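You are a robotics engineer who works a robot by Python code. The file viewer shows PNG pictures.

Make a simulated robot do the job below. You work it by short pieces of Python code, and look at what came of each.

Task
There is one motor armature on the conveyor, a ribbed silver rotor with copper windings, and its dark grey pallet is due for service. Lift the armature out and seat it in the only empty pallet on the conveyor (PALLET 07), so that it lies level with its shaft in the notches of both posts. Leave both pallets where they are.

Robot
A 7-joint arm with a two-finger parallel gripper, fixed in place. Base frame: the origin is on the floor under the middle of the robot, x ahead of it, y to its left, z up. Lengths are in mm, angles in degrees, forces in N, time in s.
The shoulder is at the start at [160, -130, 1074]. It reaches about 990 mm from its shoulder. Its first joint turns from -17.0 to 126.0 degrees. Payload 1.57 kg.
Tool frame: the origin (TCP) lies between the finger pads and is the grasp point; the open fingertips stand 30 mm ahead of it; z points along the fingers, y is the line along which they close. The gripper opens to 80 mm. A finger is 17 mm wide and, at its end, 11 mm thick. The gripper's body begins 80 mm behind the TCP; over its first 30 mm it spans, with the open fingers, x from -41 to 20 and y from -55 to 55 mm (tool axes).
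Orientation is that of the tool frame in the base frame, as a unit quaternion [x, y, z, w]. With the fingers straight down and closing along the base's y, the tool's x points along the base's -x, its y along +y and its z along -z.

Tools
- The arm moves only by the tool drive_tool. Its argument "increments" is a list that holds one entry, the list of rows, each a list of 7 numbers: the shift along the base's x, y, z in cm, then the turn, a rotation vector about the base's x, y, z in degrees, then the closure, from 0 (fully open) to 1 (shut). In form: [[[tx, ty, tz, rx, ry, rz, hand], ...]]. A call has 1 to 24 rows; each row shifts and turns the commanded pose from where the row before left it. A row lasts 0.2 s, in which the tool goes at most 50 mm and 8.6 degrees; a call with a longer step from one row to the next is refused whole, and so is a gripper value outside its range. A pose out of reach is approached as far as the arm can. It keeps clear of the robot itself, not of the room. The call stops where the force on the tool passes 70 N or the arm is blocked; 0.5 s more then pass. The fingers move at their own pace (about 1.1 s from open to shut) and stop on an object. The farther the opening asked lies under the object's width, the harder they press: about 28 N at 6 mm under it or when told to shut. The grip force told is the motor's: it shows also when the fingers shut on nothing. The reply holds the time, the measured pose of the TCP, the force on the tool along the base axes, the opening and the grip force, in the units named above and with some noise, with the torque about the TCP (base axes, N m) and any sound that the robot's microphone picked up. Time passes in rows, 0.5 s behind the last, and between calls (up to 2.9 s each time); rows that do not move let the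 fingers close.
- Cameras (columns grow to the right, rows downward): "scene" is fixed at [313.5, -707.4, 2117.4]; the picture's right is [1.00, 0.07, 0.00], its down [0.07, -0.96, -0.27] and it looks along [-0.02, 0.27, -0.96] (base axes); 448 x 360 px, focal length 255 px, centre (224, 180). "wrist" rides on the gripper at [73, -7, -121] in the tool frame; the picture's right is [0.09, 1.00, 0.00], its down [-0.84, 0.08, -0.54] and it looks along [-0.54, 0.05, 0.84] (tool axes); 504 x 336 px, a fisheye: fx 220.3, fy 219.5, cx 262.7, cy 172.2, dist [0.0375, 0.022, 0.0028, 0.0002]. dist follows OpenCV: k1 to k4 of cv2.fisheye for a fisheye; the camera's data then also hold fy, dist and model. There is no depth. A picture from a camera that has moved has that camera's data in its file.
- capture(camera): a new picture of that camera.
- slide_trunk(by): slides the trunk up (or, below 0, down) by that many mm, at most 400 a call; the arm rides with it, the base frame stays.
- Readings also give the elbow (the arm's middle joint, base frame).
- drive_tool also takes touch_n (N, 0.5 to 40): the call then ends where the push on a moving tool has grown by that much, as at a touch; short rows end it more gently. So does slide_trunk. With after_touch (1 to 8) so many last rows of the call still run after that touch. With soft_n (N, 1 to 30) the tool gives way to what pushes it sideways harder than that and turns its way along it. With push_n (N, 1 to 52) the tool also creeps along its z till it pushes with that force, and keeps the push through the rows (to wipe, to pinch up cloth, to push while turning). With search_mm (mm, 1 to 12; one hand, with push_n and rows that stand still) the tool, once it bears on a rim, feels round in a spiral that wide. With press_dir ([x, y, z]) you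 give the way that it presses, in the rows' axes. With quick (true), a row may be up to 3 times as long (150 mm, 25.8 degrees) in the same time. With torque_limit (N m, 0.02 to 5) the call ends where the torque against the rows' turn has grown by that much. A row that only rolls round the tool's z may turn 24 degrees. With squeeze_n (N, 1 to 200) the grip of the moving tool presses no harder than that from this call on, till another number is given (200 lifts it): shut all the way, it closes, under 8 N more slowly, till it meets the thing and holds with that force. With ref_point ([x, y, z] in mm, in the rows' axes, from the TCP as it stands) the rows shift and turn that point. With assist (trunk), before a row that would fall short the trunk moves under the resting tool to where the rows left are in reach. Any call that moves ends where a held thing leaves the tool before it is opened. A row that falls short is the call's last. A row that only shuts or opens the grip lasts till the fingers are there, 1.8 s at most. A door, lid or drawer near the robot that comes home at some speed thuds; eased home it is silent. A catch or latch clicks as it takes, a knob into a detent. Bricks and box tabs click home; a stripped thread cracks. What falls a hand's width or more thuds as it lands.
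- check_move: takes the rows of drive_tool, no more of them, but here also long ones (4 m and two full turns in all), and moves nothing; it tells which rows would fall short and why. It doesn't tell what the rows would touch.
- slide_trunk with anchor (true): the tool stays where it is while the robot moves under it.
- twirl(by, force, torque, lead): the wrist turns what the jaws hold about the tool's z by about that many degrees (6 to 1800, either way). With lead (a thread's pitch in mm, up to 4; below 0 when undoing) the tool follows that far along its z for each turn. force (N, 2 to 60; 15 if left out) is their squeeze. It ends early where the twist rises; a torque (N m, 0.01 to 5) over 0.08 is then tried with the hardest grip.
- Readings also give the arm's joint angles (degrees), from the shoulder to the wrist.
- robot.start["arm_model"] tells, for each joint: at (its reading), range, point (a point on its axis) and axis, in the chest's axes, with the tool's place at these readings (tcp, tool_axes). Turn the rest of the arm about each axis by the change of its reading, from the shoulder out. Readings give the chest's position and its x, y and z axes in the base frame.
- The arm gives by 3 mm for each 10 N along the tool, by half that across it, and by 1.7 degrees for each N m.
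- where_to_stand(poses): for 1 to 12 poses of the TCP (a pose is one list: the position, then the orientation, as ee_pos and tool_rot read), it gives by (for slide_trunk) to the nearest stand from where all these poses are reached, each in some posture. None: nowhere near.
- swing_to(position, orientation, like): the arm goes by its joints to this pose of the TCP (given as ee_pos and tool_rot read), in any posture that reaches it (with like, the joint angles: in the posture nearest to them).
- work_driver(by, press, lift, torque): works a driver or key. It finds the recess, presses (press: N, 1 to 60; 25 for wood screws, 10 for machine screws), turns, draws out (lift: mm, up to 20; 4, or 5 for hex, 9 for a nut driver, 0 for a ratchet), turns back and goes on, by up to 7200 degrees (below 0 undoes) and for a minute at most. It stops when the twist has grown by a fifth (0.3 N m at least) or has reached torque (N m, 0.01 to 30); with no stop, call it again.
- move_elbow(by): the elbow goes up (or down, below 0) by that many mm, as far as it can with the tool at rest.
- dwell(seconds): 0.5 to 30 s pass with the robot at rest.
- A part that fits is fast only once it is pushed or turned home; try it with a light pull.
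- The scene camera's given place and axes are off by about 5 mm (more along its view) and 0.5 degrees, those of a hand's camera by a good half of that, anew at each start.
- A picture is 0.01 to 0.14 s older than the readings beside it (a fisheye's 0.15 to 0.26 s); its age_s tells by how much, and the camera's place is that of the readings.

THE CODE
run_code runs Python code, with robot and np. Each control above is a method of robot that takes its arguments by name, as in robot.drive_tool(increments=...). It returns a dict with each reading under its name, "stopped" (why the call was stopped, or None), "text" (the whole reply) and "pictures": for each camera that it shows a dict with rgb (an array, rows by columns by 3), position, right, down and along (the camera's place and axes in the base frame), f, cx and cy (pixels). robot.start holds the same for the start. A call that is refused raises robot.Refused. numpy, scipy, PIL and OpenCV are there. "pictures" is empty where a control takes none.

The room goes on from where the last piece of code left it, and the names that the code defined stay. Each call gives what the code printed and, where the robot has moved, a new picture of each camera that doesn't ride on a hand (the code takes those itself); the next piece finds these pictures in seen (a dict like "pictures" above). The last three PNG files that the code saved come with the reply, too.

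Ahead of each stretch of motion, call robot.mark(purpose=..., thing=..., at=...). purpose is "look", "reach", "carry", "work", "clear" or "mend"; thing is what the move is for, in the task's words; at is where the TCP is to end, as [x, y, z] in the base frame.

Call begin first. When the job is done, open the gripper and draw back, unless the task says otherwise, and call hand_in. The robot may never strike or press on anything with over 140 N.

Request:
begin()

```text
The code runs in /workdir/runs/start0.
time: 0.0
ee_pos: [708.9, -35.9, 1209.2]
tool_rot: [0.001, 1.0, 0.0, 0.0]
ft_force: [0.0, -0.1, 0.1]
ft_torque: [0.05, 0.01, -0.03]
opening: 80.1
finger_force: 0.1
joint angles: [-9.0, 23.7, 1.2, 71.2, -0.5, 85.1, 10.1]
elbow: [356.2, -100.8, 1424.0]
trunk travel left (down, up): [-649.0, 141.0]
chest position: [161.0, 0.2, 1073.5]
chest axes: [[1.0, -0.0004, -0.0005], [0.0004, 1.0, -0.0003], [0.0005, 0.0003, 1.0]]
at 0 s; pictures: scene
```

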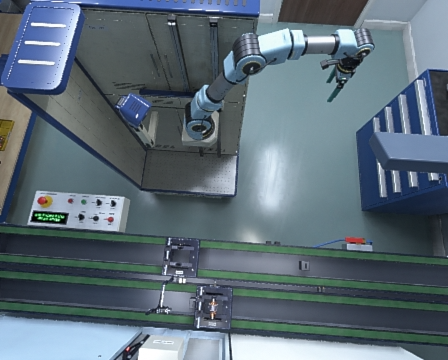

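```python
from PIL import Image
import json
s=robot.start
for k,v in s.items():
    if k not in('pictures',): print(k, v)
for c,p in s['pictures'].items():
    print(c,{k:(v if k!='rgb' else v.shape) for k,v in p.items()})
r=robot.capture(camera='scene')
p=r['pictures']['scene']
im=Image.fromarray(p['rgb'])
im.resize((1344,1080),Image.LANCZOS).save('s.png')
im.crop((140,225,260,345)).resize((1080,1080),Image.BICUBIC).save('s2.png')
w=robot.capture(camera='wrist')['pictures']['wrist']
print({k:(v if k!='rgb' else v.shape) for k,v in w.items()})
Image.fromarray(w['rgb']).resize((1008,672),Image.LANCZOS).save('w.png')
```

```text
stopped None
text time: 0.0
ee_pos: [708.9, -35.9, 1209.2]
tool_rot: [0.001, 1.0, 0.0, 0.0]
ft_force: [0.0, -0.1, 0.1]
ft_torque: [0.05, 0.01, -0.03]
opening: 80.1
finger_force: 0.1
joint angles: [-9.0, 23.7, 1.2, 71.2, -0.5, 85.1, 10.1]
elbow: [356.2, -100.8, 1424.0]
trunk travel left (down, up): [-649.0, 141.0]
chest position: [161.0, 0.2, 1073.5]
chest axes: [[1.0, -0.0004, -0.0005], [0.0004, 1.0, -0.0003], [0.0005, 0.0003, 1.0]]
time 0.0
ee_pos [708.9, -35.9, 1209.2]
tool_rot [0.001, 1.0, 0.0, 0.0]
ft_force [0.0, -0.1, 0.1]
ft_torque [0.05, 0.01, -0.03]
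opening 80.1
finger_force 0.1
joint angles [-9.0, 23.7, 1.2, 71.2, -0.5, 85.1, 10.1]
elbow [356.2, -100.8, 1424.0]
trunk travel left (down, up) [-649.0, 141.0]
chest position [161.0, 0.2, 1073.5]
chest axes [[1.0, -0.0004, -0.0005], [0.0004, 1.0, -0.0003], [0.0005, 0.0003, 1.0]]
arm_model {'at': [-8.96, 23.66, 1.17, 71.24, -0.48, 85.11, 10.12], 'range': [[-15.0, 124.0], [-18.0, 155.0], [-147.0, 147.0], [2.0, 147.0], [-164.0, 164.0], [-115.0, 115.0], [-172.0, 172.0]], 'point': [[-0.5, -130.3, -99.6], [-0.6, -130.3, 0.4], [47.3, -122.8, 111.2], [194.1, -98.8, 353.8], [309.5, -78.7, 383.0], [547.8, -36.3, 362.4], [547.9, -36.3, 292.4]], 'axis': [[0.0005, 0.0003, -1.0], [-0.1558, 0.9878, 0.0002], [0.396, 0.0623, 0.9162], [-0.1743, 0.9847, 0.0084], [0.981, 0.1744, -0.0848], [-0.175, 0.9846, 0.0], [0.0005, 0.0001, -1.0]], 'slides': [False, False, False, False, False, False, False], 'tcp': [547.9, -36.3, 137.4], 'tool_axes': [[-1.0, 0.0006, -0.0005], [0.0006, 1.0, 0.0001], [0.0005, 0.0001, -1.0]]}
scene {'position': array([ 313.5, -707.4, 2117.4]), 'right': array([0.9976, 0.0691, 0.    ]), 'down': array([ 0.0665, -0.9613, -0.2675]), 'along': array([-0.0185,  0.2668, -0.9636]), 'f': 255.1, 'cx': 224.0, 'cy': 180.0, 'age_s': 0.018, 'rgb': (360, 448, 3)}
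wrist {'position': array([ 636.9,  -42.5, 1331.7]), 'right': array([-9.020e-02,  9.959e-01,  3.000e-04]), 'down': array([0.8377, 0.0757, 0.5409]), 'along': array([ 0.5386,  0.049 , -0.8411]), 'f': 220.3, 'cx': 262.7, 'cy': 172.2, 'fy': 219.5, 'dist': array([0.0375, 0.022 , 0.0028, 0.0002]), 'model': 'fisheye', 'age_s': 0.179, 'rgb': (336, 504, 3)}
{'position': array([ 636.9,  -42.5, 1331.7]), 'right': array([-9.020e-02,  9.959e-01,  3.000e-04]), 'down': array([0.8377, 0.0757, 0.5409]), 'along': array([ 0.5386,  0.049 , -0.8411]), 'f': 220.3, 'cx': 262.7, 'cy': 172.2, 'fy': 219.5, 'dist': array([0.0375, 0.022 , 0.0028, 0.0002]), 'model': 'fisheye', 'age_s': 0.179, 'rgb': (336, 504, 3)}
at 0 s; pictures: s.png, s2.png, w.png
```

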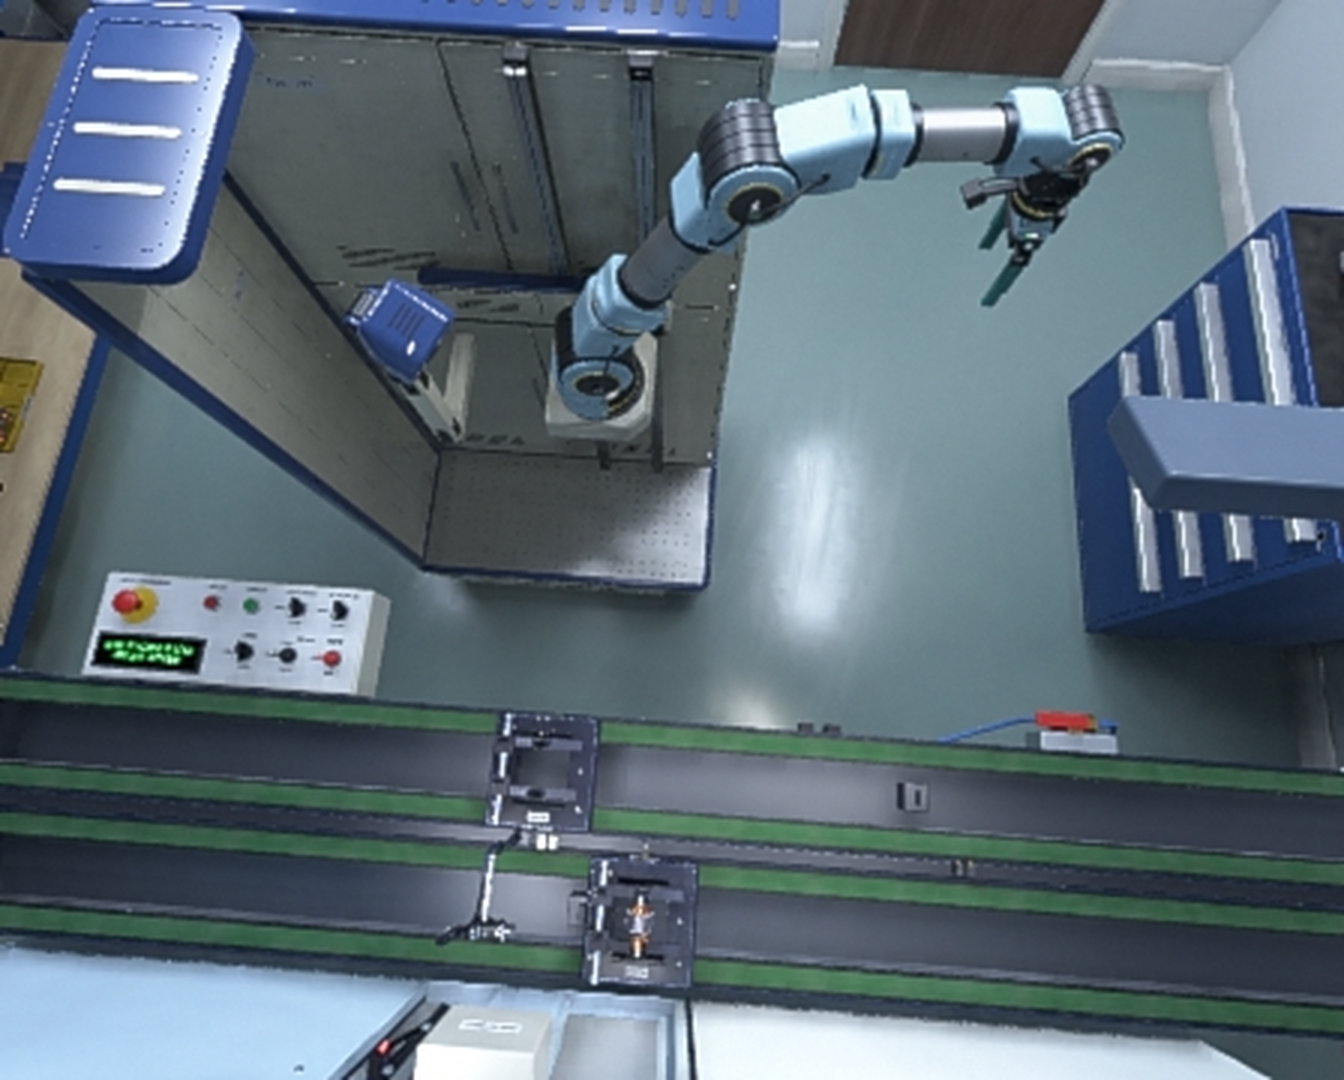

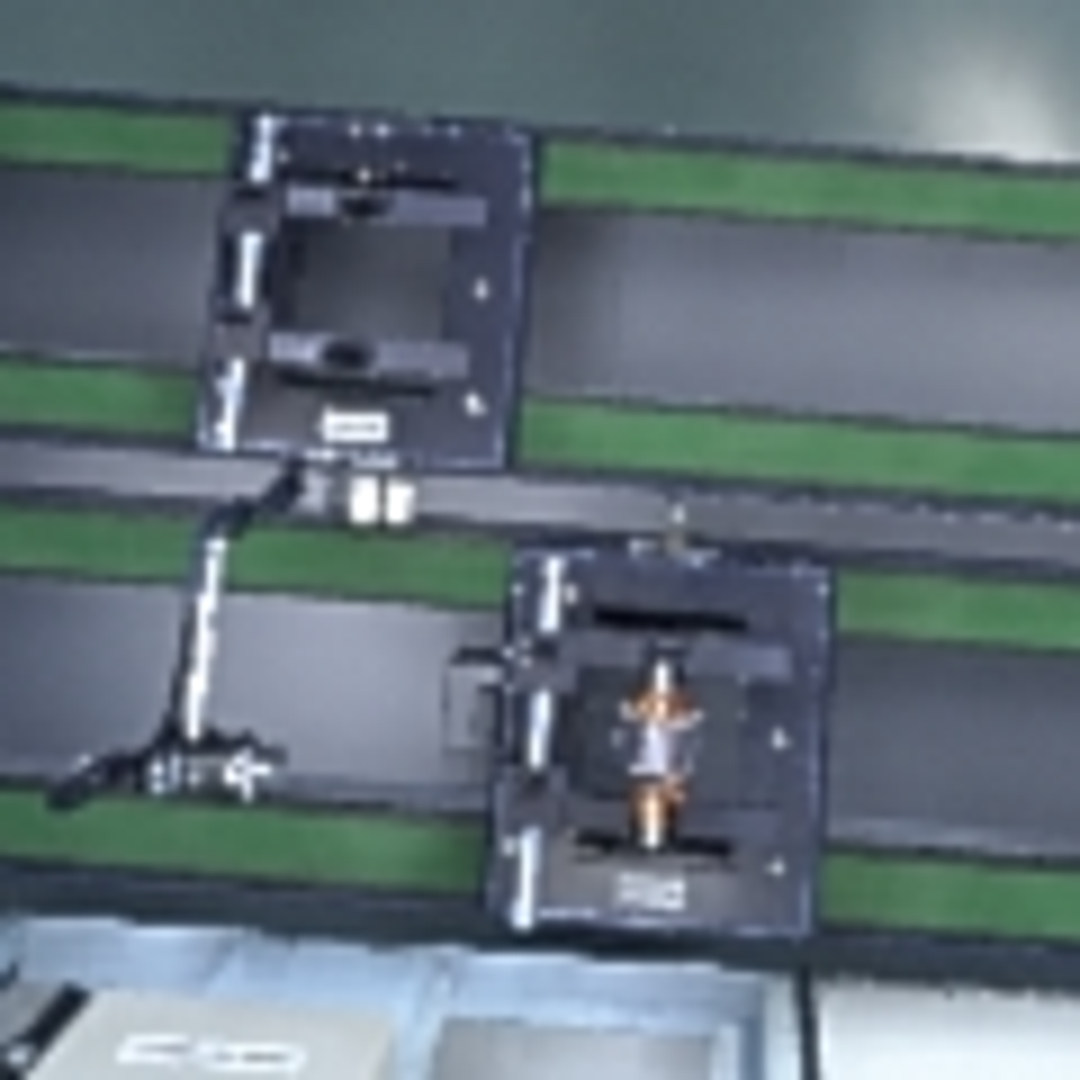

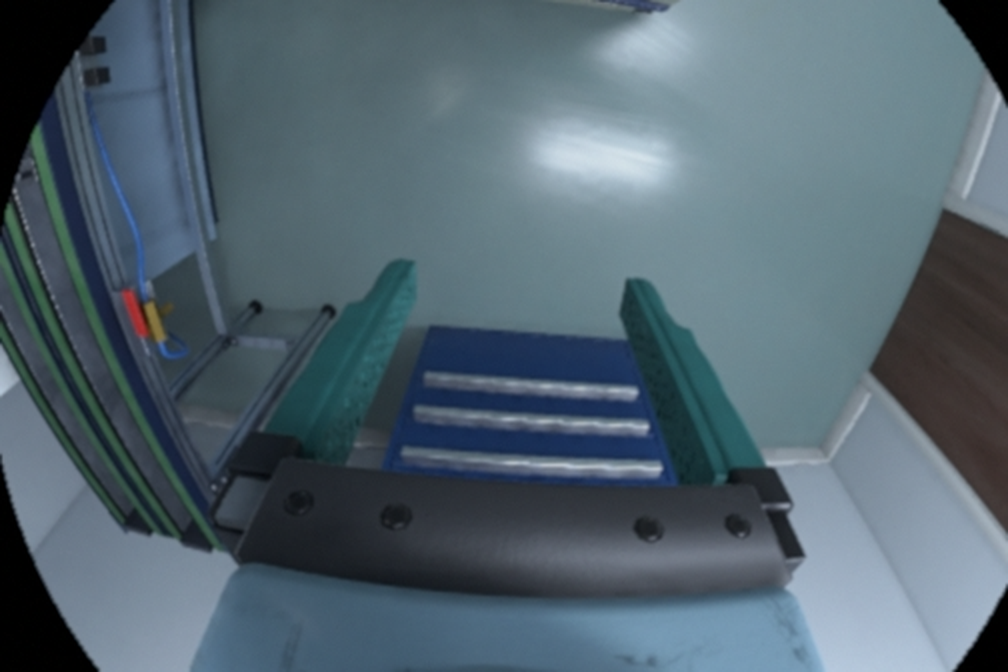

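```python
import cv2
from scipy.spatial.transform import Rotation as R
def ray(p,u,v):
    if p.get('model')=='fisheye':
        K=np.array([[p['f'],0,p['cx']],[0,p['fy'],p['cy']],[0,0,1.]])
        x,y=(u-p['cx'])/p['f'],(v-p['cy'])/p['fy']
        rd=np.hypot(x,y); th=rd; k=p['dist']
        for _ in range(30):
            f=th*(1+k[0]*th**2+k[1]*th**4+k[2]*th**6+k[3]*th**8)-rd
            df=1+3*k[0]*th**2+5*k[1]*th**4+7*k[2]*th**6+9*k[3]*th**8
            th-=f/df
        d=np.array([np.sin(th)*x/rd,np.sin(th)*y/rd,np.cos(th)])
    else:
        d=np.array([(u-p['cx'])/p['f'],(v-p['cy'])/p['f'],1.])
    D=d[0]*np.array(p['right'])+d[1]*np.array(p['down'])+d[2]*np.array(p['along'])
    return np.array(p['position'],float),D/np.linalg.norm(D)
def proj(p,X):
    d=np.array(X,float)-np.array(p['position'])
    x,y,z=d@np.array(p['right']),d@np.array(p['down']),d@np.array(p['along'])
    if p.get('model')=='fisheye':
        r=np.hypot(x,y); th=np.arctan2(r,z);k=p['dist']
        rd=th*(1+k[0]*th**2+k[1]*th**4+k[2]*th**6+k[3]*th**8)
        return np.array([p['cx']+p['f']*rd*x/r,p['cy']+p['fy']*rd*y/r]).T
    return np.array([p['cx']+p['f']*x/z,p['cy']+p['f']*y/z]).T
def atz(p,u,v,z):
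    o,d=ray(p,u,v); return o+d*(z-o[2])/d[2]
def tri(obs):
    A=np.zeros((3,3));b=np.zeros(3);rs=[ray(*o) for o in obs]
    for o,d in rs:
        M=np.eye(3)-np.outer(d,d);A+=M;b+=M@o
    X=np.linalg.solve(A,b)
    return X,[np.linalg.norm(np.cross(X-o,d)).round(1) for o,d in rs]
def crop(p,box,sc,name,grid=10):
    from PIL import ImageDraw
    a=p['rgb'] if isinstance(p,dict) else p
    im=Image.fromarray(a).crop(box).resize(((box[2]-box[0])*sc,(box[3]-box[1])*sc),Image.BICUBIC)
    d=ImageDraw.Draw(im)
    for u in range((box[0]//grid+1)*grid,box[2],grid):
        x=(u-box[0]+.5)*sc; d.line([x,0,x,8],fill='yellow'); d.text((x+2,8),str(u),fill='yellow')
    for v in range((box[1]//grid+1)*grid,box[3],grid):
        y=(v-box[1]+.5)*sc; d.line([0,y,8,y],fill='yellow'); d.text((10,y-5),str(v),fill='yellow')
    im.save(name); return im
def avg(cam,n=6):
    ps=[robot.capture(camera=cam)['pictures'][cam] for _ in range(n)]
    q=dict(ps[-1]); q['rgb']=np.mean([x['rgb'].astype(float) for x in ps],0).round().astype(np.uint8)
    for k in('position','right','down','along'): q[k]=np.mean([x[k] for x in ps],0)
    return q
S0=avg('scene');W0=avg('wrist')
print(tri([(S0,354.5,240),(W0,66.5,156)]))
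print(tri([(S0,268.5,243),(W0,46,22.5)]),tri([(S0,277,243.5),(W0,48,38)]))
for z in(750,800,850,900,950): print(z,atz(S0,212.5,307.5,z),atz(S0,179,255.5,z))
crop(S0,(140,225,260,345),9,'s2.png');crop(S0,(250,215,400,290),8,'s3.png');crop(W0,(0,0,130,200),6,'w.png')
```

```text
(array([ 928.72829083, -615.15704897,  870.4388534 ]), [np.float64(1.1), np.float64(1.1)])
(array([ 537.33040473, -654.9848482 ,  794.75706564]), [np.float64(3.0), np.float64(3.0)]) (array([ 580.79564   , -654.55421886,  795.23952513]), [np.float64(3.8), np.float64(3.8)])
750 [ 275.82233061 -977.53672601  750.        ] [  84.28663727 -746.60564965  750.        ]
800 [ 277.20004267 -967.65897531  800.        ] [  92.66799469 -745.17206585  800.        ]
850 [ 278.57775472 -957.78122462  850.        ] [ 101.04935211 -743.73848206  850.        ]
900 [ 279.95546678 -947.90347392  900.        ] [ 109.43070953 -742.30489826  900.        ]
950 [ 281.33317884 -938.02572323  950.        ] [ 117.81206695 -740.87131446  950.        ]
at 0 s; pictures: s2.png, s3.png, w.png
```

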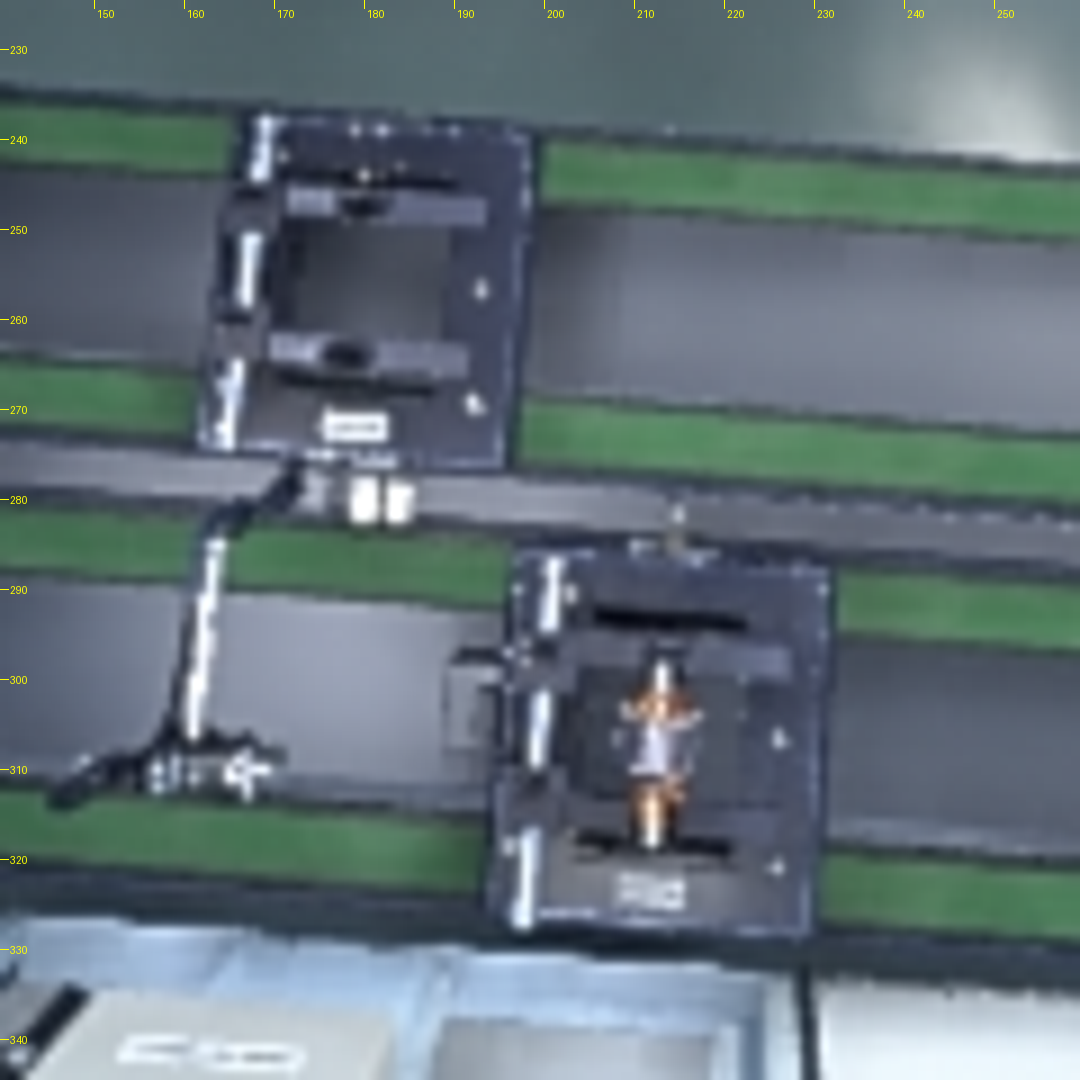

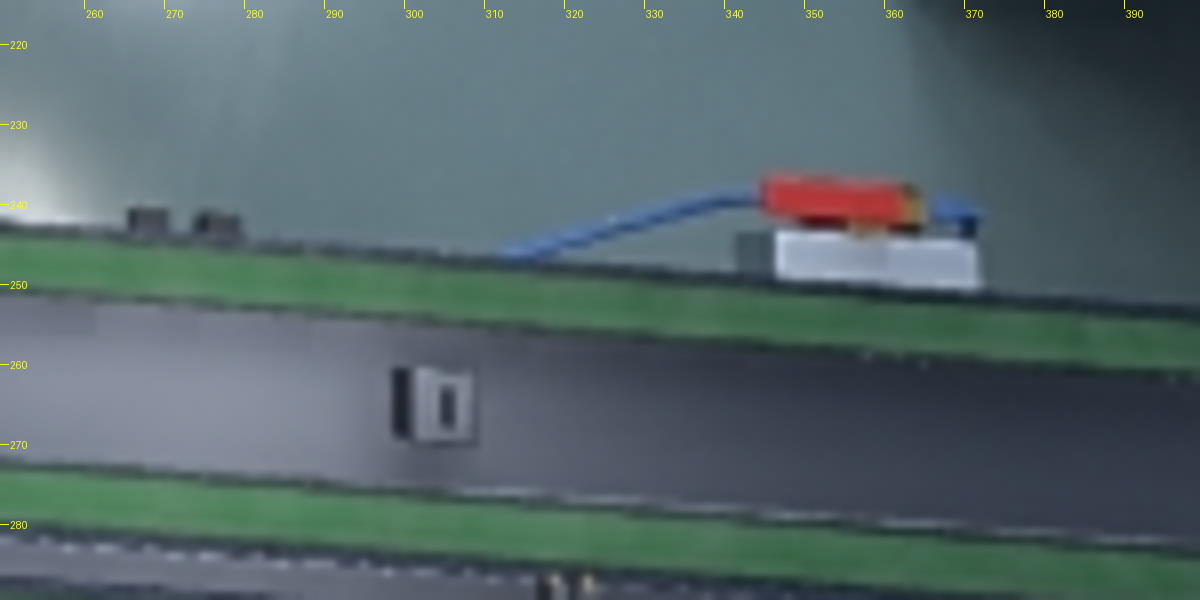

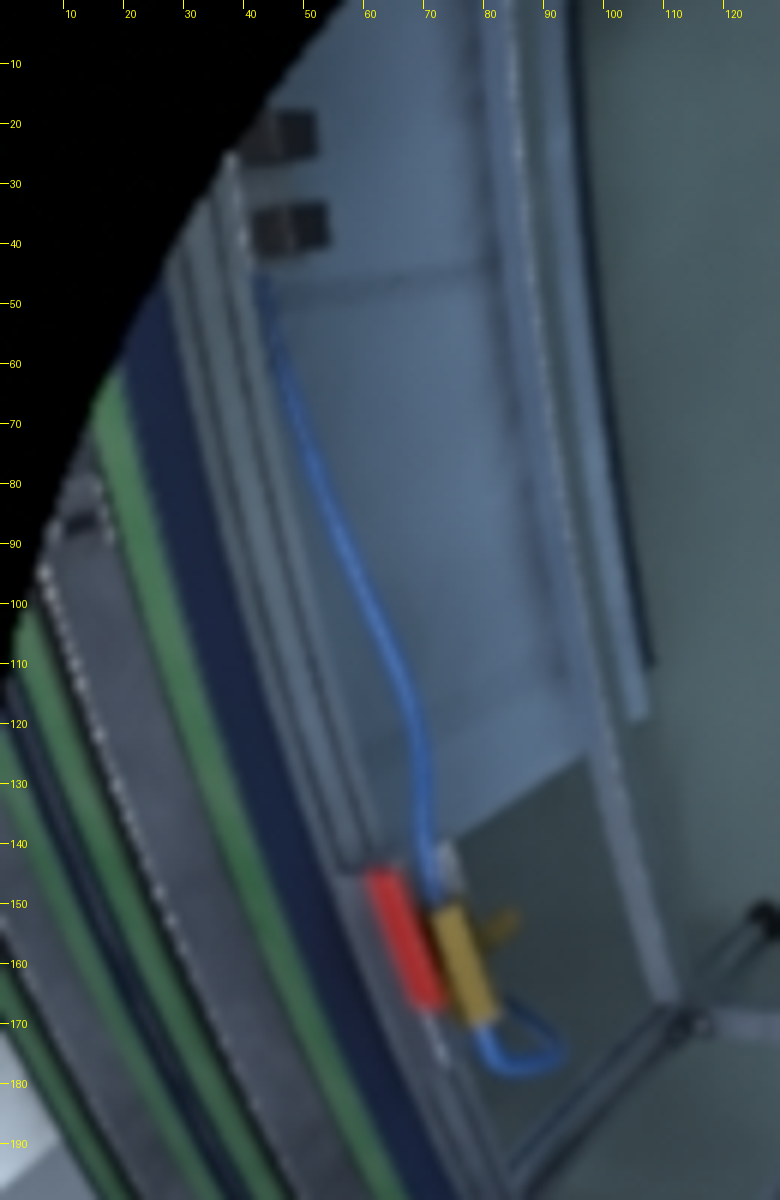

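```python
for z in (880,900,920,940,960,980):
    print(z,[atz(S0,u,v,z).round(0)[:2] for u,v in((260,246.8),(300,249.8),(390,256.8))],[atz(W0,u,v,z).round(0)[:2] for u,v in((25.7,100),(45,150),(64,192))])
print(robot.where_to_stand(poses=[[282,-930,1000,0.7071,0.7071,0,0],[282,-930,1150,0.7071,0.7071,0,0],[125,-740,1000,0.7071,0.7071,0,0]]))
print(R.from_quat([0.7071,0.7071,0,0]).as_matrix().round(2))
print((R.from_euler('z',-90,degrees=True)*R.from_quat([0,1,0,0])).as_quat())
crop(S0,(100,290,300,360),6,'s2.png')
```

```text
880 [array([ 481., -678.]), array([ 668., -678.]), array([1085., -681.])] [array([ 743., -709.]), array([ 905., -696.]), array([1069., -691.])]
900 [array([ 478., -678.]), array([ 662., -679.]), array([1072., -681.])] [array([ 738., -679.]), array([ 893., -667.]), array([1050., -662.])]
920 [array([ 475., -679.]), array([ 656., -679.]), array([1060., -682.])] [array([ 734., -650.]), array([ 881., -638.]), array([1031., -633.])]
940 [array([ 473., -679.]), array([ 651., -680.]), array([1047., -682.])] [array([ 729., -620.]), array([ 869., -609.]), array([1011., -605.])]
960 [array([ 470., -680.]), array([ 645., -680.]), array([1035., -683.])] [array([ 724., -591.]), array([ 858., -581.]), array([ 992., -576.])]
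980 [array([ 467., -680.]), array([ 639., -681.]), array([1022., -683.])] [array([ 720., -561.]), array([ 846., -552.]), array([ 973., -547.])]
{'stopped': None, 'text': 'by: None', 'by': None, 'pictures': {}}
[[ 0.  1.  0.]
 [ 1.  0.  0.]
 [ 0.  0. -1.]]
[0.70710678 0.70710678 0.         0.        ]
at 0 s; pictures: scene, s2.png
```

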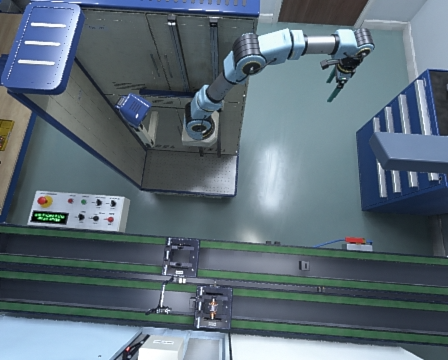

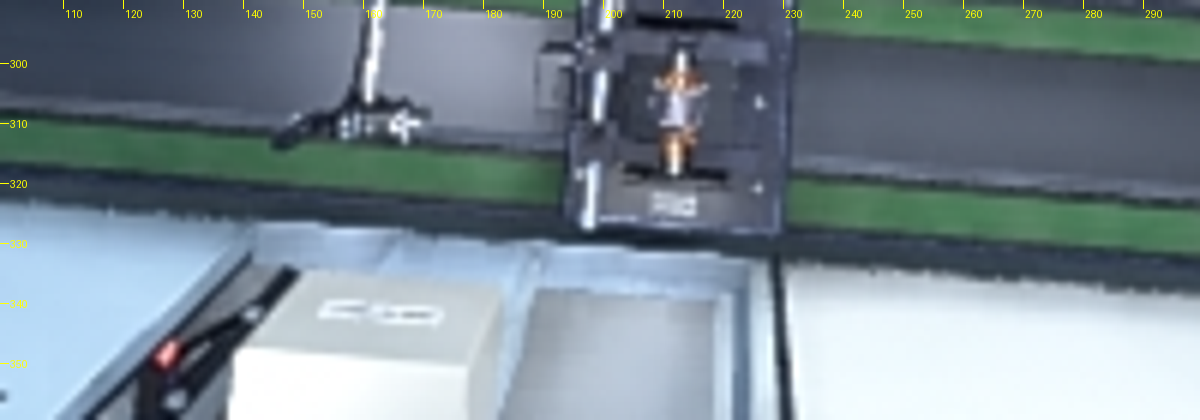

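```python
for z in (1000,1100,1200,1300,1400,1500,1600):
    X=atz(S0,370,139,z);Y=atz(S0,383,168,z);Z=atz(S0,447,150,z)
    print(z,X.round(),np.hypot(X[0]-160,X[1]+130).round(),np.hypot(Y[0]-160,Y[1]+130).round(),proj(W0,X).round(),proj(W0,Z).round())
def Rt(tilt,yaw=0):
    return R.from_euler('z',yaw,degrees=True)*R.from_euler('x',-tilt,degrees=True)*R.from_quat([2**-.5,2**-.5,0,0])
print(Rt(25).as_matrix().round(2))
for t in (15,18,20,22,25,30):
    q=list(Rt(t).as_quat())
    print(t,robot.where_to_stand(poses=[[282,-935,960]+q,[282,-935,1030]+q,[120,-740,960]+q])['text'])
crop(S0,(330,50,448,230),6,'s2.png')
```

```text
1000 [ 971. -148. 1000.] 811.0 873.0 [199. 215.] [202. 290.]
1100 [ 912. -198. 1100.] 755.0 820.0 [155. 228.] [175. 305.]
1200 [ 853. -248. 1200.] 703.0 769.0 [ 85. 247.] [137. 325.]
1300 [ 795. -298. 1300.] 656.0 723.0 [-25. 274.] [ 81. 352.]
1400 [ 736. -348. 1400.] 616.0 681.0 [-189.  311.] [ -5. 388.]
1500 [ 677. -398. 1500.] 582.0 644.0 [-401.  352.] [-136.  436.]
1600 [ 618. -448. 1600.] 558.0 615.0 [-626.  389.] [-320.  489.]
[[ 0.    1.    0.  ]
 [ 0.91  0.   -0.42]
 [-0.42  0.   -0.91]]
15 by: None
18 by: None
20 by: None
22 by: None
25 by: 100.0
30 by: 100.0
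at 0 s; pictures: scene, s2.png
```

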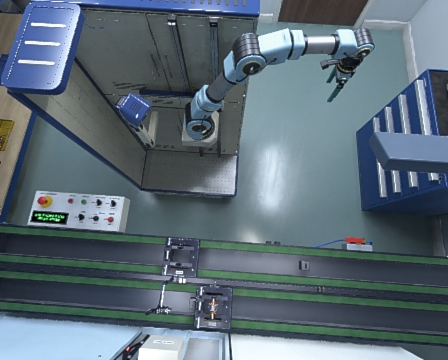

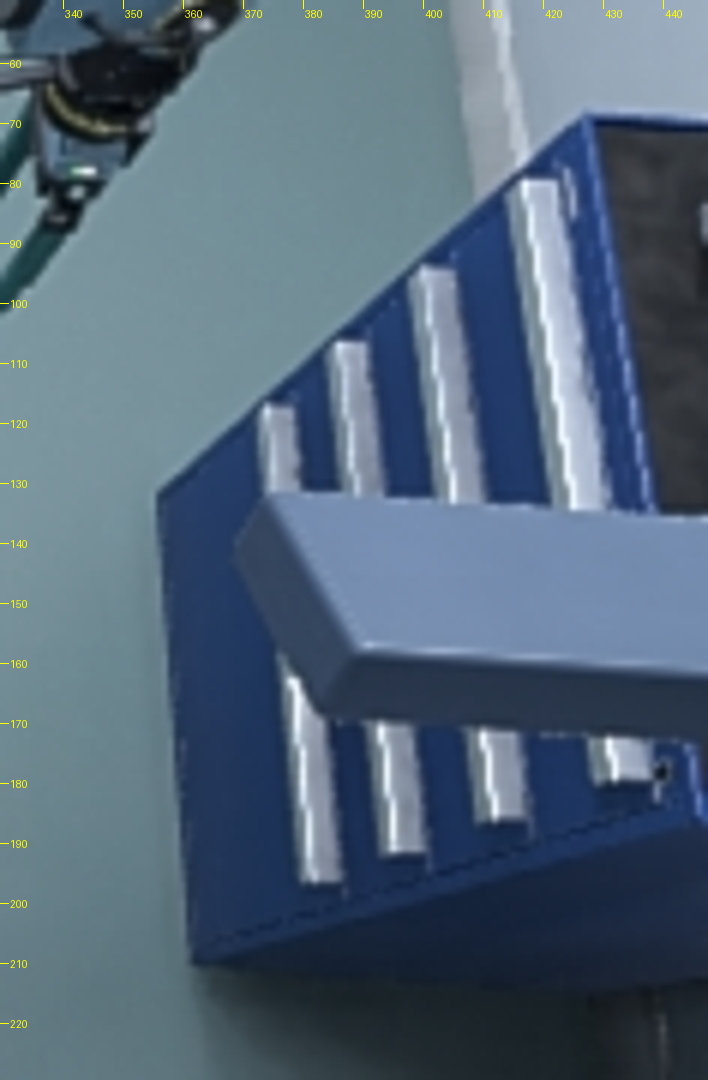

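```python
from scipy.spatial.transform import Slerp
from scipy.interpolate import CubicSpline
cmd={'p':np.array(s['ee_pos'],float),'R':R.from_quat(s['tool_rot'])}
def rows_from(poses,hand,p0=None,R0=None):
    p=cmd['p'] if p0 is None else p0; r=cmd['R'] if R0 is None else R0; out=[]
    for i,(P,Q) in enumerate(poses):
        h=hand[i] if hasattr(hand,'__len__') else hand
        out.append([float(x) for x in list((np.array(P)-p)/10)+list((Q*r.inv()).as_rotvec(degrees=True))+[h]])
        p,r=np.array(P,float),Q
    return out
def ease(n):
    t=np.arange(1,n+1)/n
    return 0.35*t+0.65*(3*t**2-2*t**3)
def path(pts,R1,n):
    P=np.array([cmd['p']]+[np.array(x,float) for x in pts]); L=np.r_[0,np.cumsum(np.linalg.norm(np.diff(P,axis=0),axis=1))];L/=L[-1]
    cs=CubicSpline(L,P,bc_type='natural'); sl=Slerp([0,1],R.concatenate([cmd['R'],R1]))
    return [(cs(t),sl(min(t,1))) for t in ease(n)]
for t in (22,25,28,30,33):
    ps=path([[520,-390,1150],[270,-720,1120]],Rt(t),8)+[([281,-893,1060],Rt(t)),([281,-937,965],Rt(t)),([281,-937,1000],Rt(t)),([281,-920,1030],Rt(t)),([120,-741,1030],Rt(t)),([120,-741,965],Rt(t))]
    print(t,robot.check_move(increments=[rows_from(ps,0)])['text'])
```

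```text
22 every row is in reach
25 every row is in reach
28 every row is in reach
30 every row is in reach
33 every row is in reach
at 0 s; pictures: scene
```

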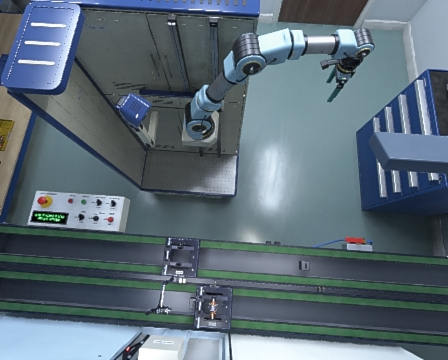

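```python
def go(poses,hand,**kw):
    rows=rows_from(poses,hand)
    r=robot.drive_tool(increments=[rows],**kw)
    cmd['p'],cmd['R']=np.array(poses[-1][0],float),poses[-1][1]
    print(r['text']); return r
ps=path([[530,-370,1135],[268,-690,1090]],Rt(14),23)
rr=np.array(rows_from(ps,0));print(np.linalg.norm(rr[:,:3],axis=1).max(),np.linalg.norm(rr[:,3:6],axis=1).max())
robot.mark(purpose='reach',thing='motor armature',at=[281,-935,975])
r=go(ps,0)
W1=avg('wrist');S1=avg('scene')
crop(W1,(0,0,504,336),3,'w.png',20)
```

```text
4.593851591387564 5.22487957731085
time: 5.7
ee_pos: [268.6, -690.5, 1091.6]
tool_rot: [0.702, 0.702, -0.09, 0.086]
ft_force: [0.1, -0.3, -0.1]
ft_torque: [-0.02, -0.01, 0.02]
opening: 80.1
finger_force: 0.0
joint angles: [56.4, 23.0, -28.3, 95.8, 11.0, 50.0, 2.4]
elbow: [249.7, -295.1, 1431.4]
joints allow a turn about the tool's z of: [210.0, -210.0]
trunk travel left (down, up): [-649.0, 141.0]
chest position: [161.5, -0.5, 1074.6]
chest axes: [[1.0, 0.0, -0.0003], [0.0, 1.0, 0.0004], [0.0003, -0.0004, 1.0]]
at 6 s; pictures: scene, w.png
```

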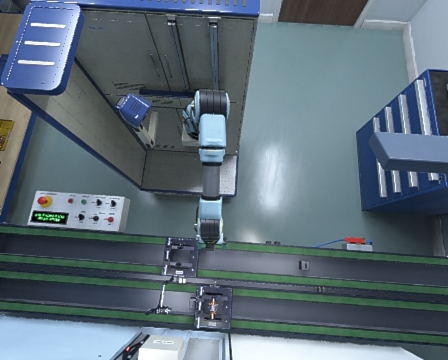

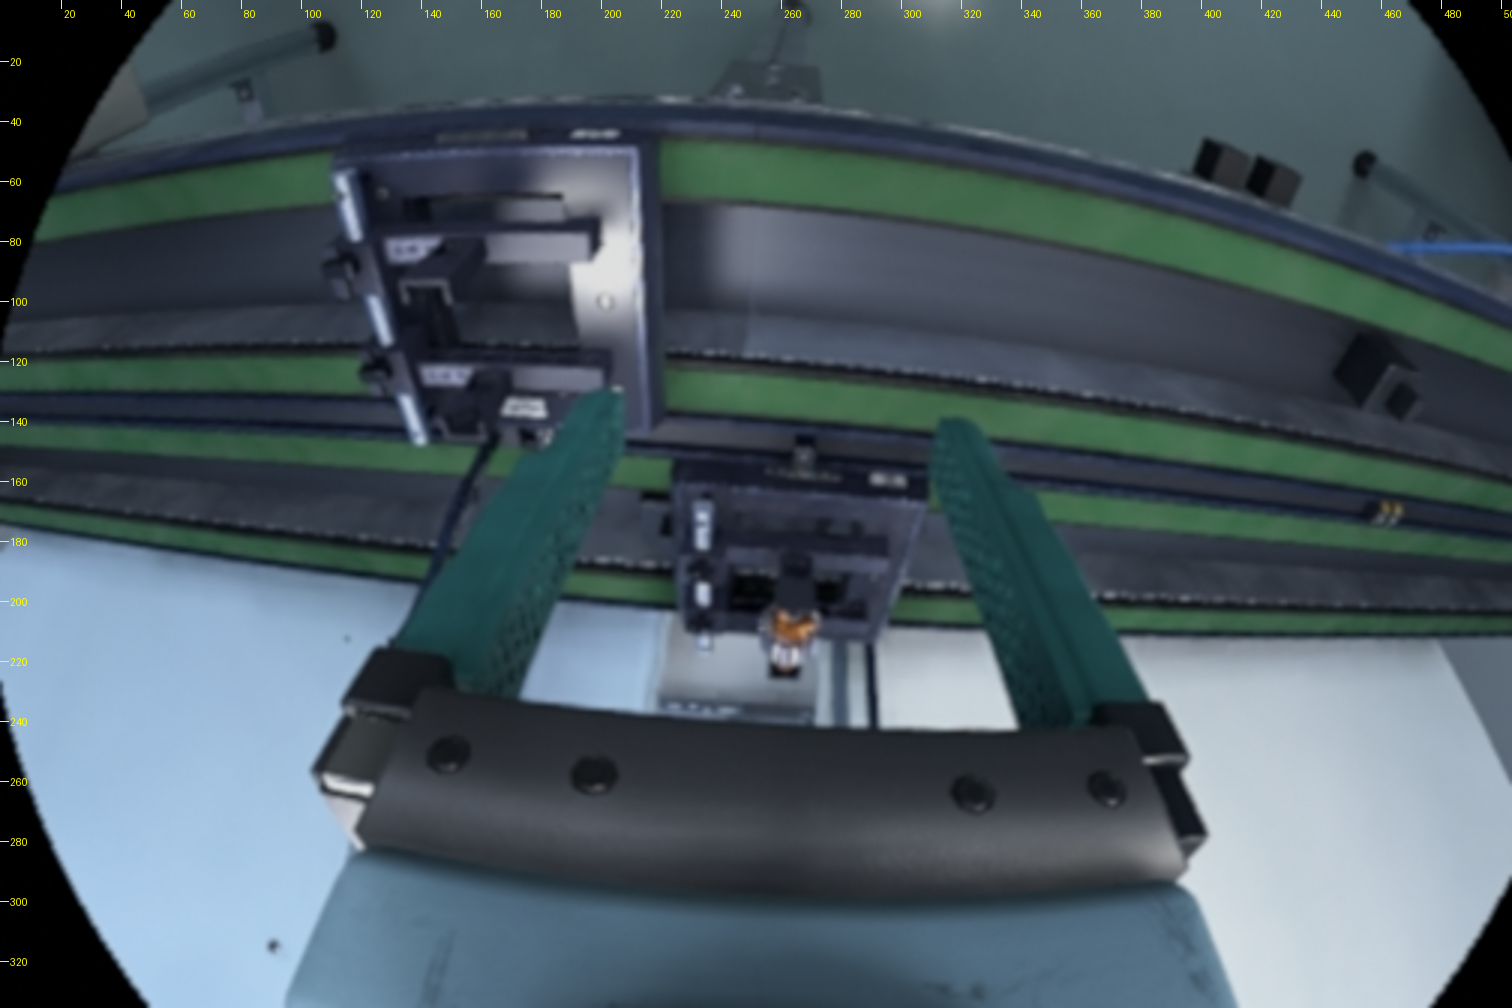

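```python
W1=avg('wrist',16)
def gam(p,g=0.6):
    return (255*(p['rgb']/255.)**g).astype(np.uint8)
crop(gam(W1),(100,35,230,160),9,'a.png')
crop(gam(W1),(210,140,320,240),10,'b.png')
def ortho(p,x0,x1,y0,y1,z,sc,name,g=0.6,grid=20):
    from PIL import ImageDraw
    xs=np.arange(x0,x1,1/sc);ys=np.arange(y1,y0,-1/sc)
    X,Y=np.meshgrid(xs,ys);P=np.c_[X.ravel(),Y.ravel(),np.full(X.size,z)]
    uv=proj(p,P).astype(np.float32)
    a=cv2.remap(gam(p,g),uv[:,0].reshape(X.shape),uv[:,1].reshape(X.shape),cv2.INTER_CUBIC)
    im=Image.fromarray(a);d=ImageDraw.Draw(im)
    for x in range((x0//grid+1)*grid,x1,grid):
        u=(x-x0)*sc;d.line([u,0,u,8],fill='yellow');d.text((u+2,8),str(x),fill='yellow')
    for y in range((y0//grid+1)*grid,y1,grid):
        v=(y1-y)*sc;d.line([0,v,8,v],fill='yellow');d.text((10,v-5),str(y),fill='yellow')
    if name: im.save(name)
    return im
ortho(W1,10,390,-1060,-630,915,2.6,'c.png')
print(W1['position'])
print(tri([(S0,193,256.5),(W1,201.3,100)]))
print(tri([(S0,179,272),(W1,174.3,135.3)]))
print(tri([(S0,212.3,306.5),(W1,262,216)]))
```

```text
[ 261.4 -589.4 1192.2]
(array([ 178.33267213, -742.53935738,  918.0327318 ]), [np.float64(2.6), np.float64(2.6)])
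(array([ 123.23130992, -813.30943352,  914.14602609]), [np.float64(3.5), np.float64(3.5)])
(array([ 283.53953183, -927.4238731 ,  983.96611336]), [np.float64(2.4), np.float64(2.4)])
at 6 s; pictures: a.png, b.png, c.png
```

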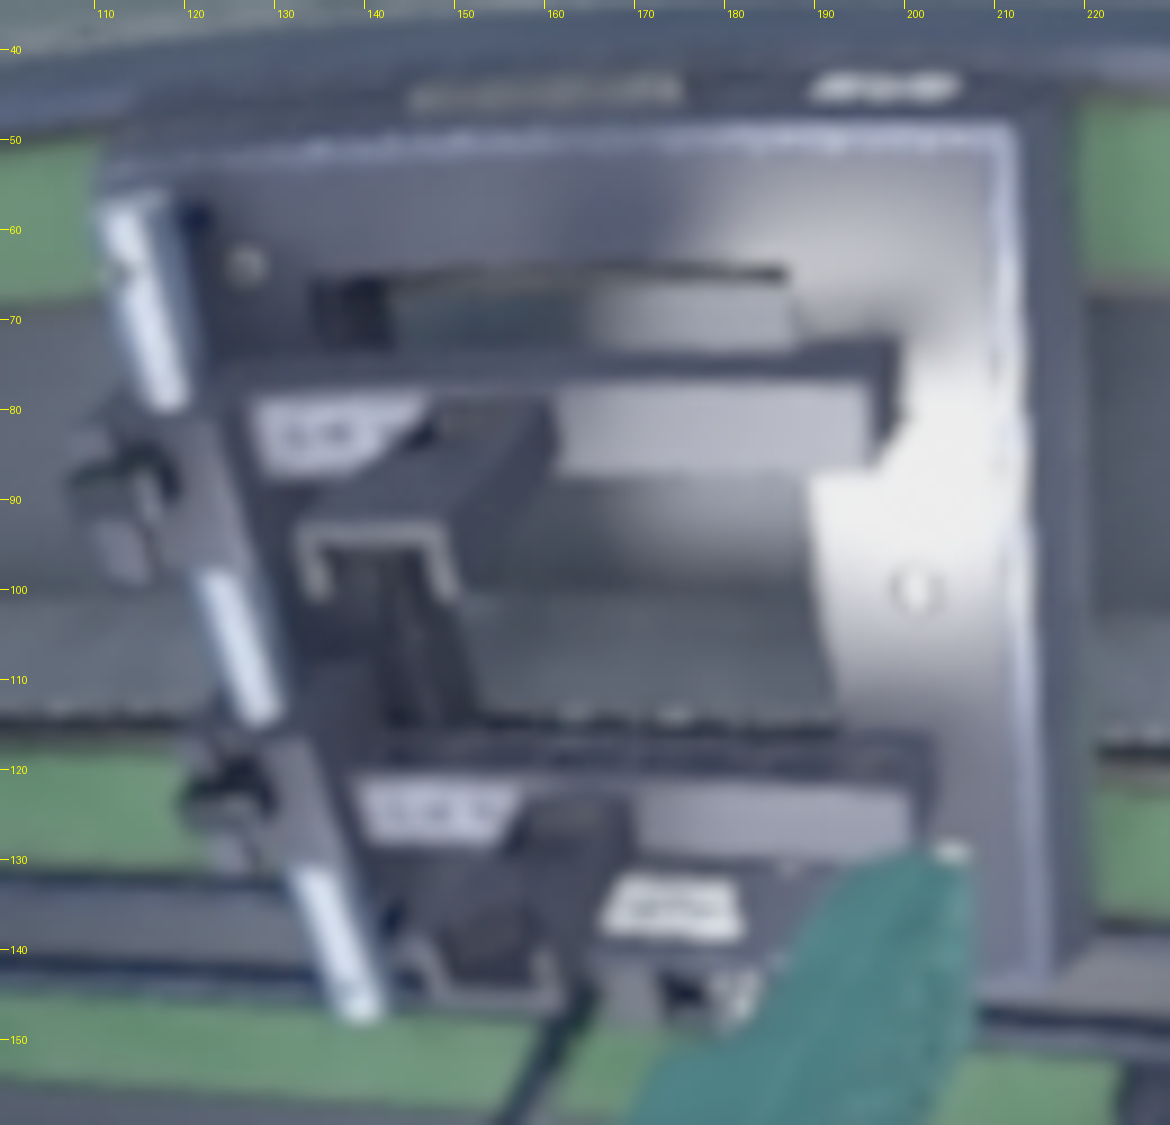

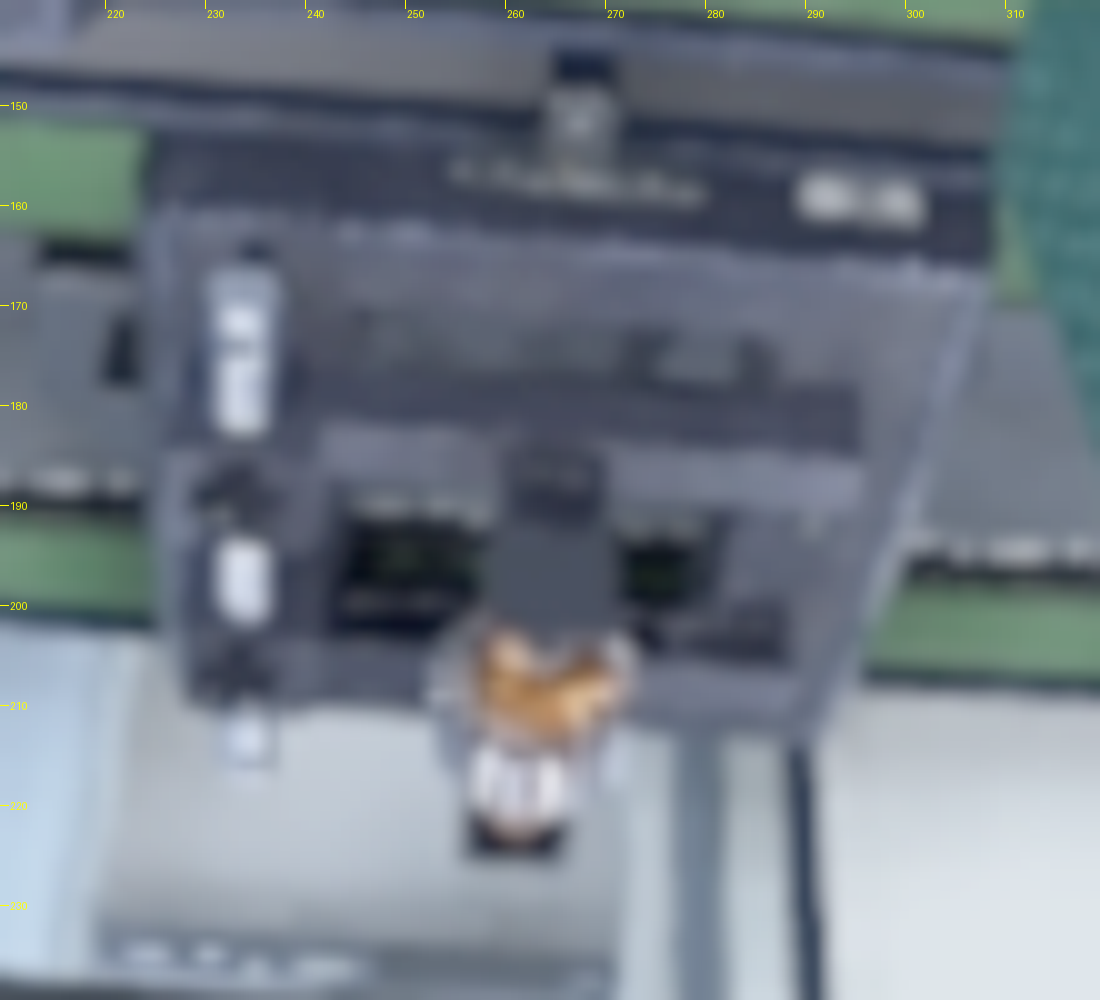

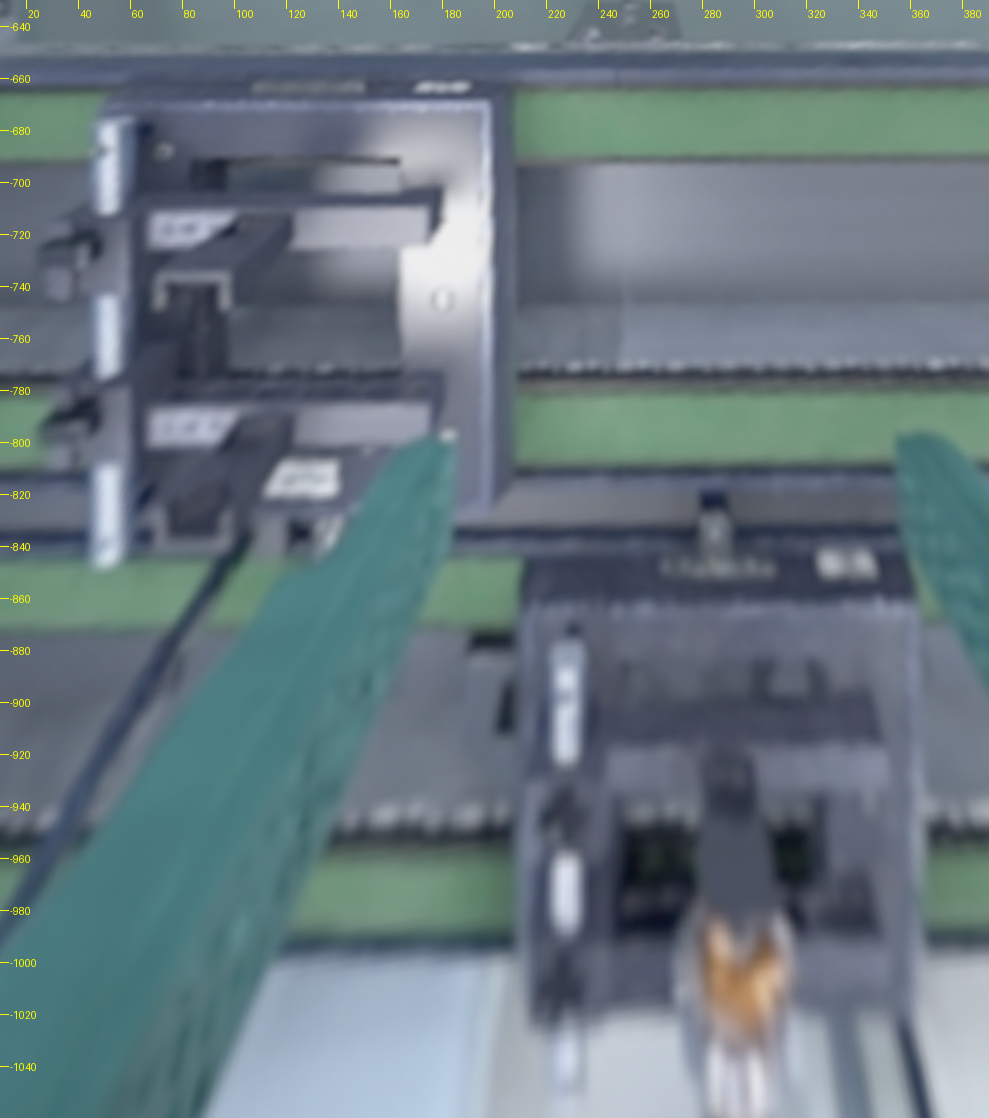

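```python
ps=path([[277,-810,1082],[283,-897,1040]],Rt(25),9)
robot.mark(purpose='reach',thing='motor armature',at=[283,-928,970])
r=go(ps,np.linspace(0.05,0.25,9))
W2=avg('wrist',16)
crop(W2,(0,0,504,336),3,'w.png',20)
crop(gam(W2),(200,70,330,190),9,'a.png')
print(W2['position'])
```

```text
time: 7.9
ee_pos: [282.1, -899.1, 1039.5]
tool_rot: [0.691, 0.69, -0.151, 0.153]
ft_force: [-0.8, 0.8, -0.7]
ft_torque: [-0.01, -0.01, 0.0]
opening: 59.9
finger_force: 0.1
joint angles: [69.0, 50.9, -23.6, 57.1, 18.4, 50.4, 0.9]
elbow: [266.8, -447.3, 1301.4]
joints allow a turn about the tool's z of: [190.0, -200.0]
trunk travel left (down, up): [-649.0, 141.0]
chest position: [161.5, -0.9, 1074.6]
chest axes: [[1.0, 0.0, -0.0003], [0.0, 1.0, 0.0007], [0.0003, -0.0007, 1.0]]
[ 276.  -781.8 1120.6]
at 8 s; pictures: scene, w.png, a.png
```

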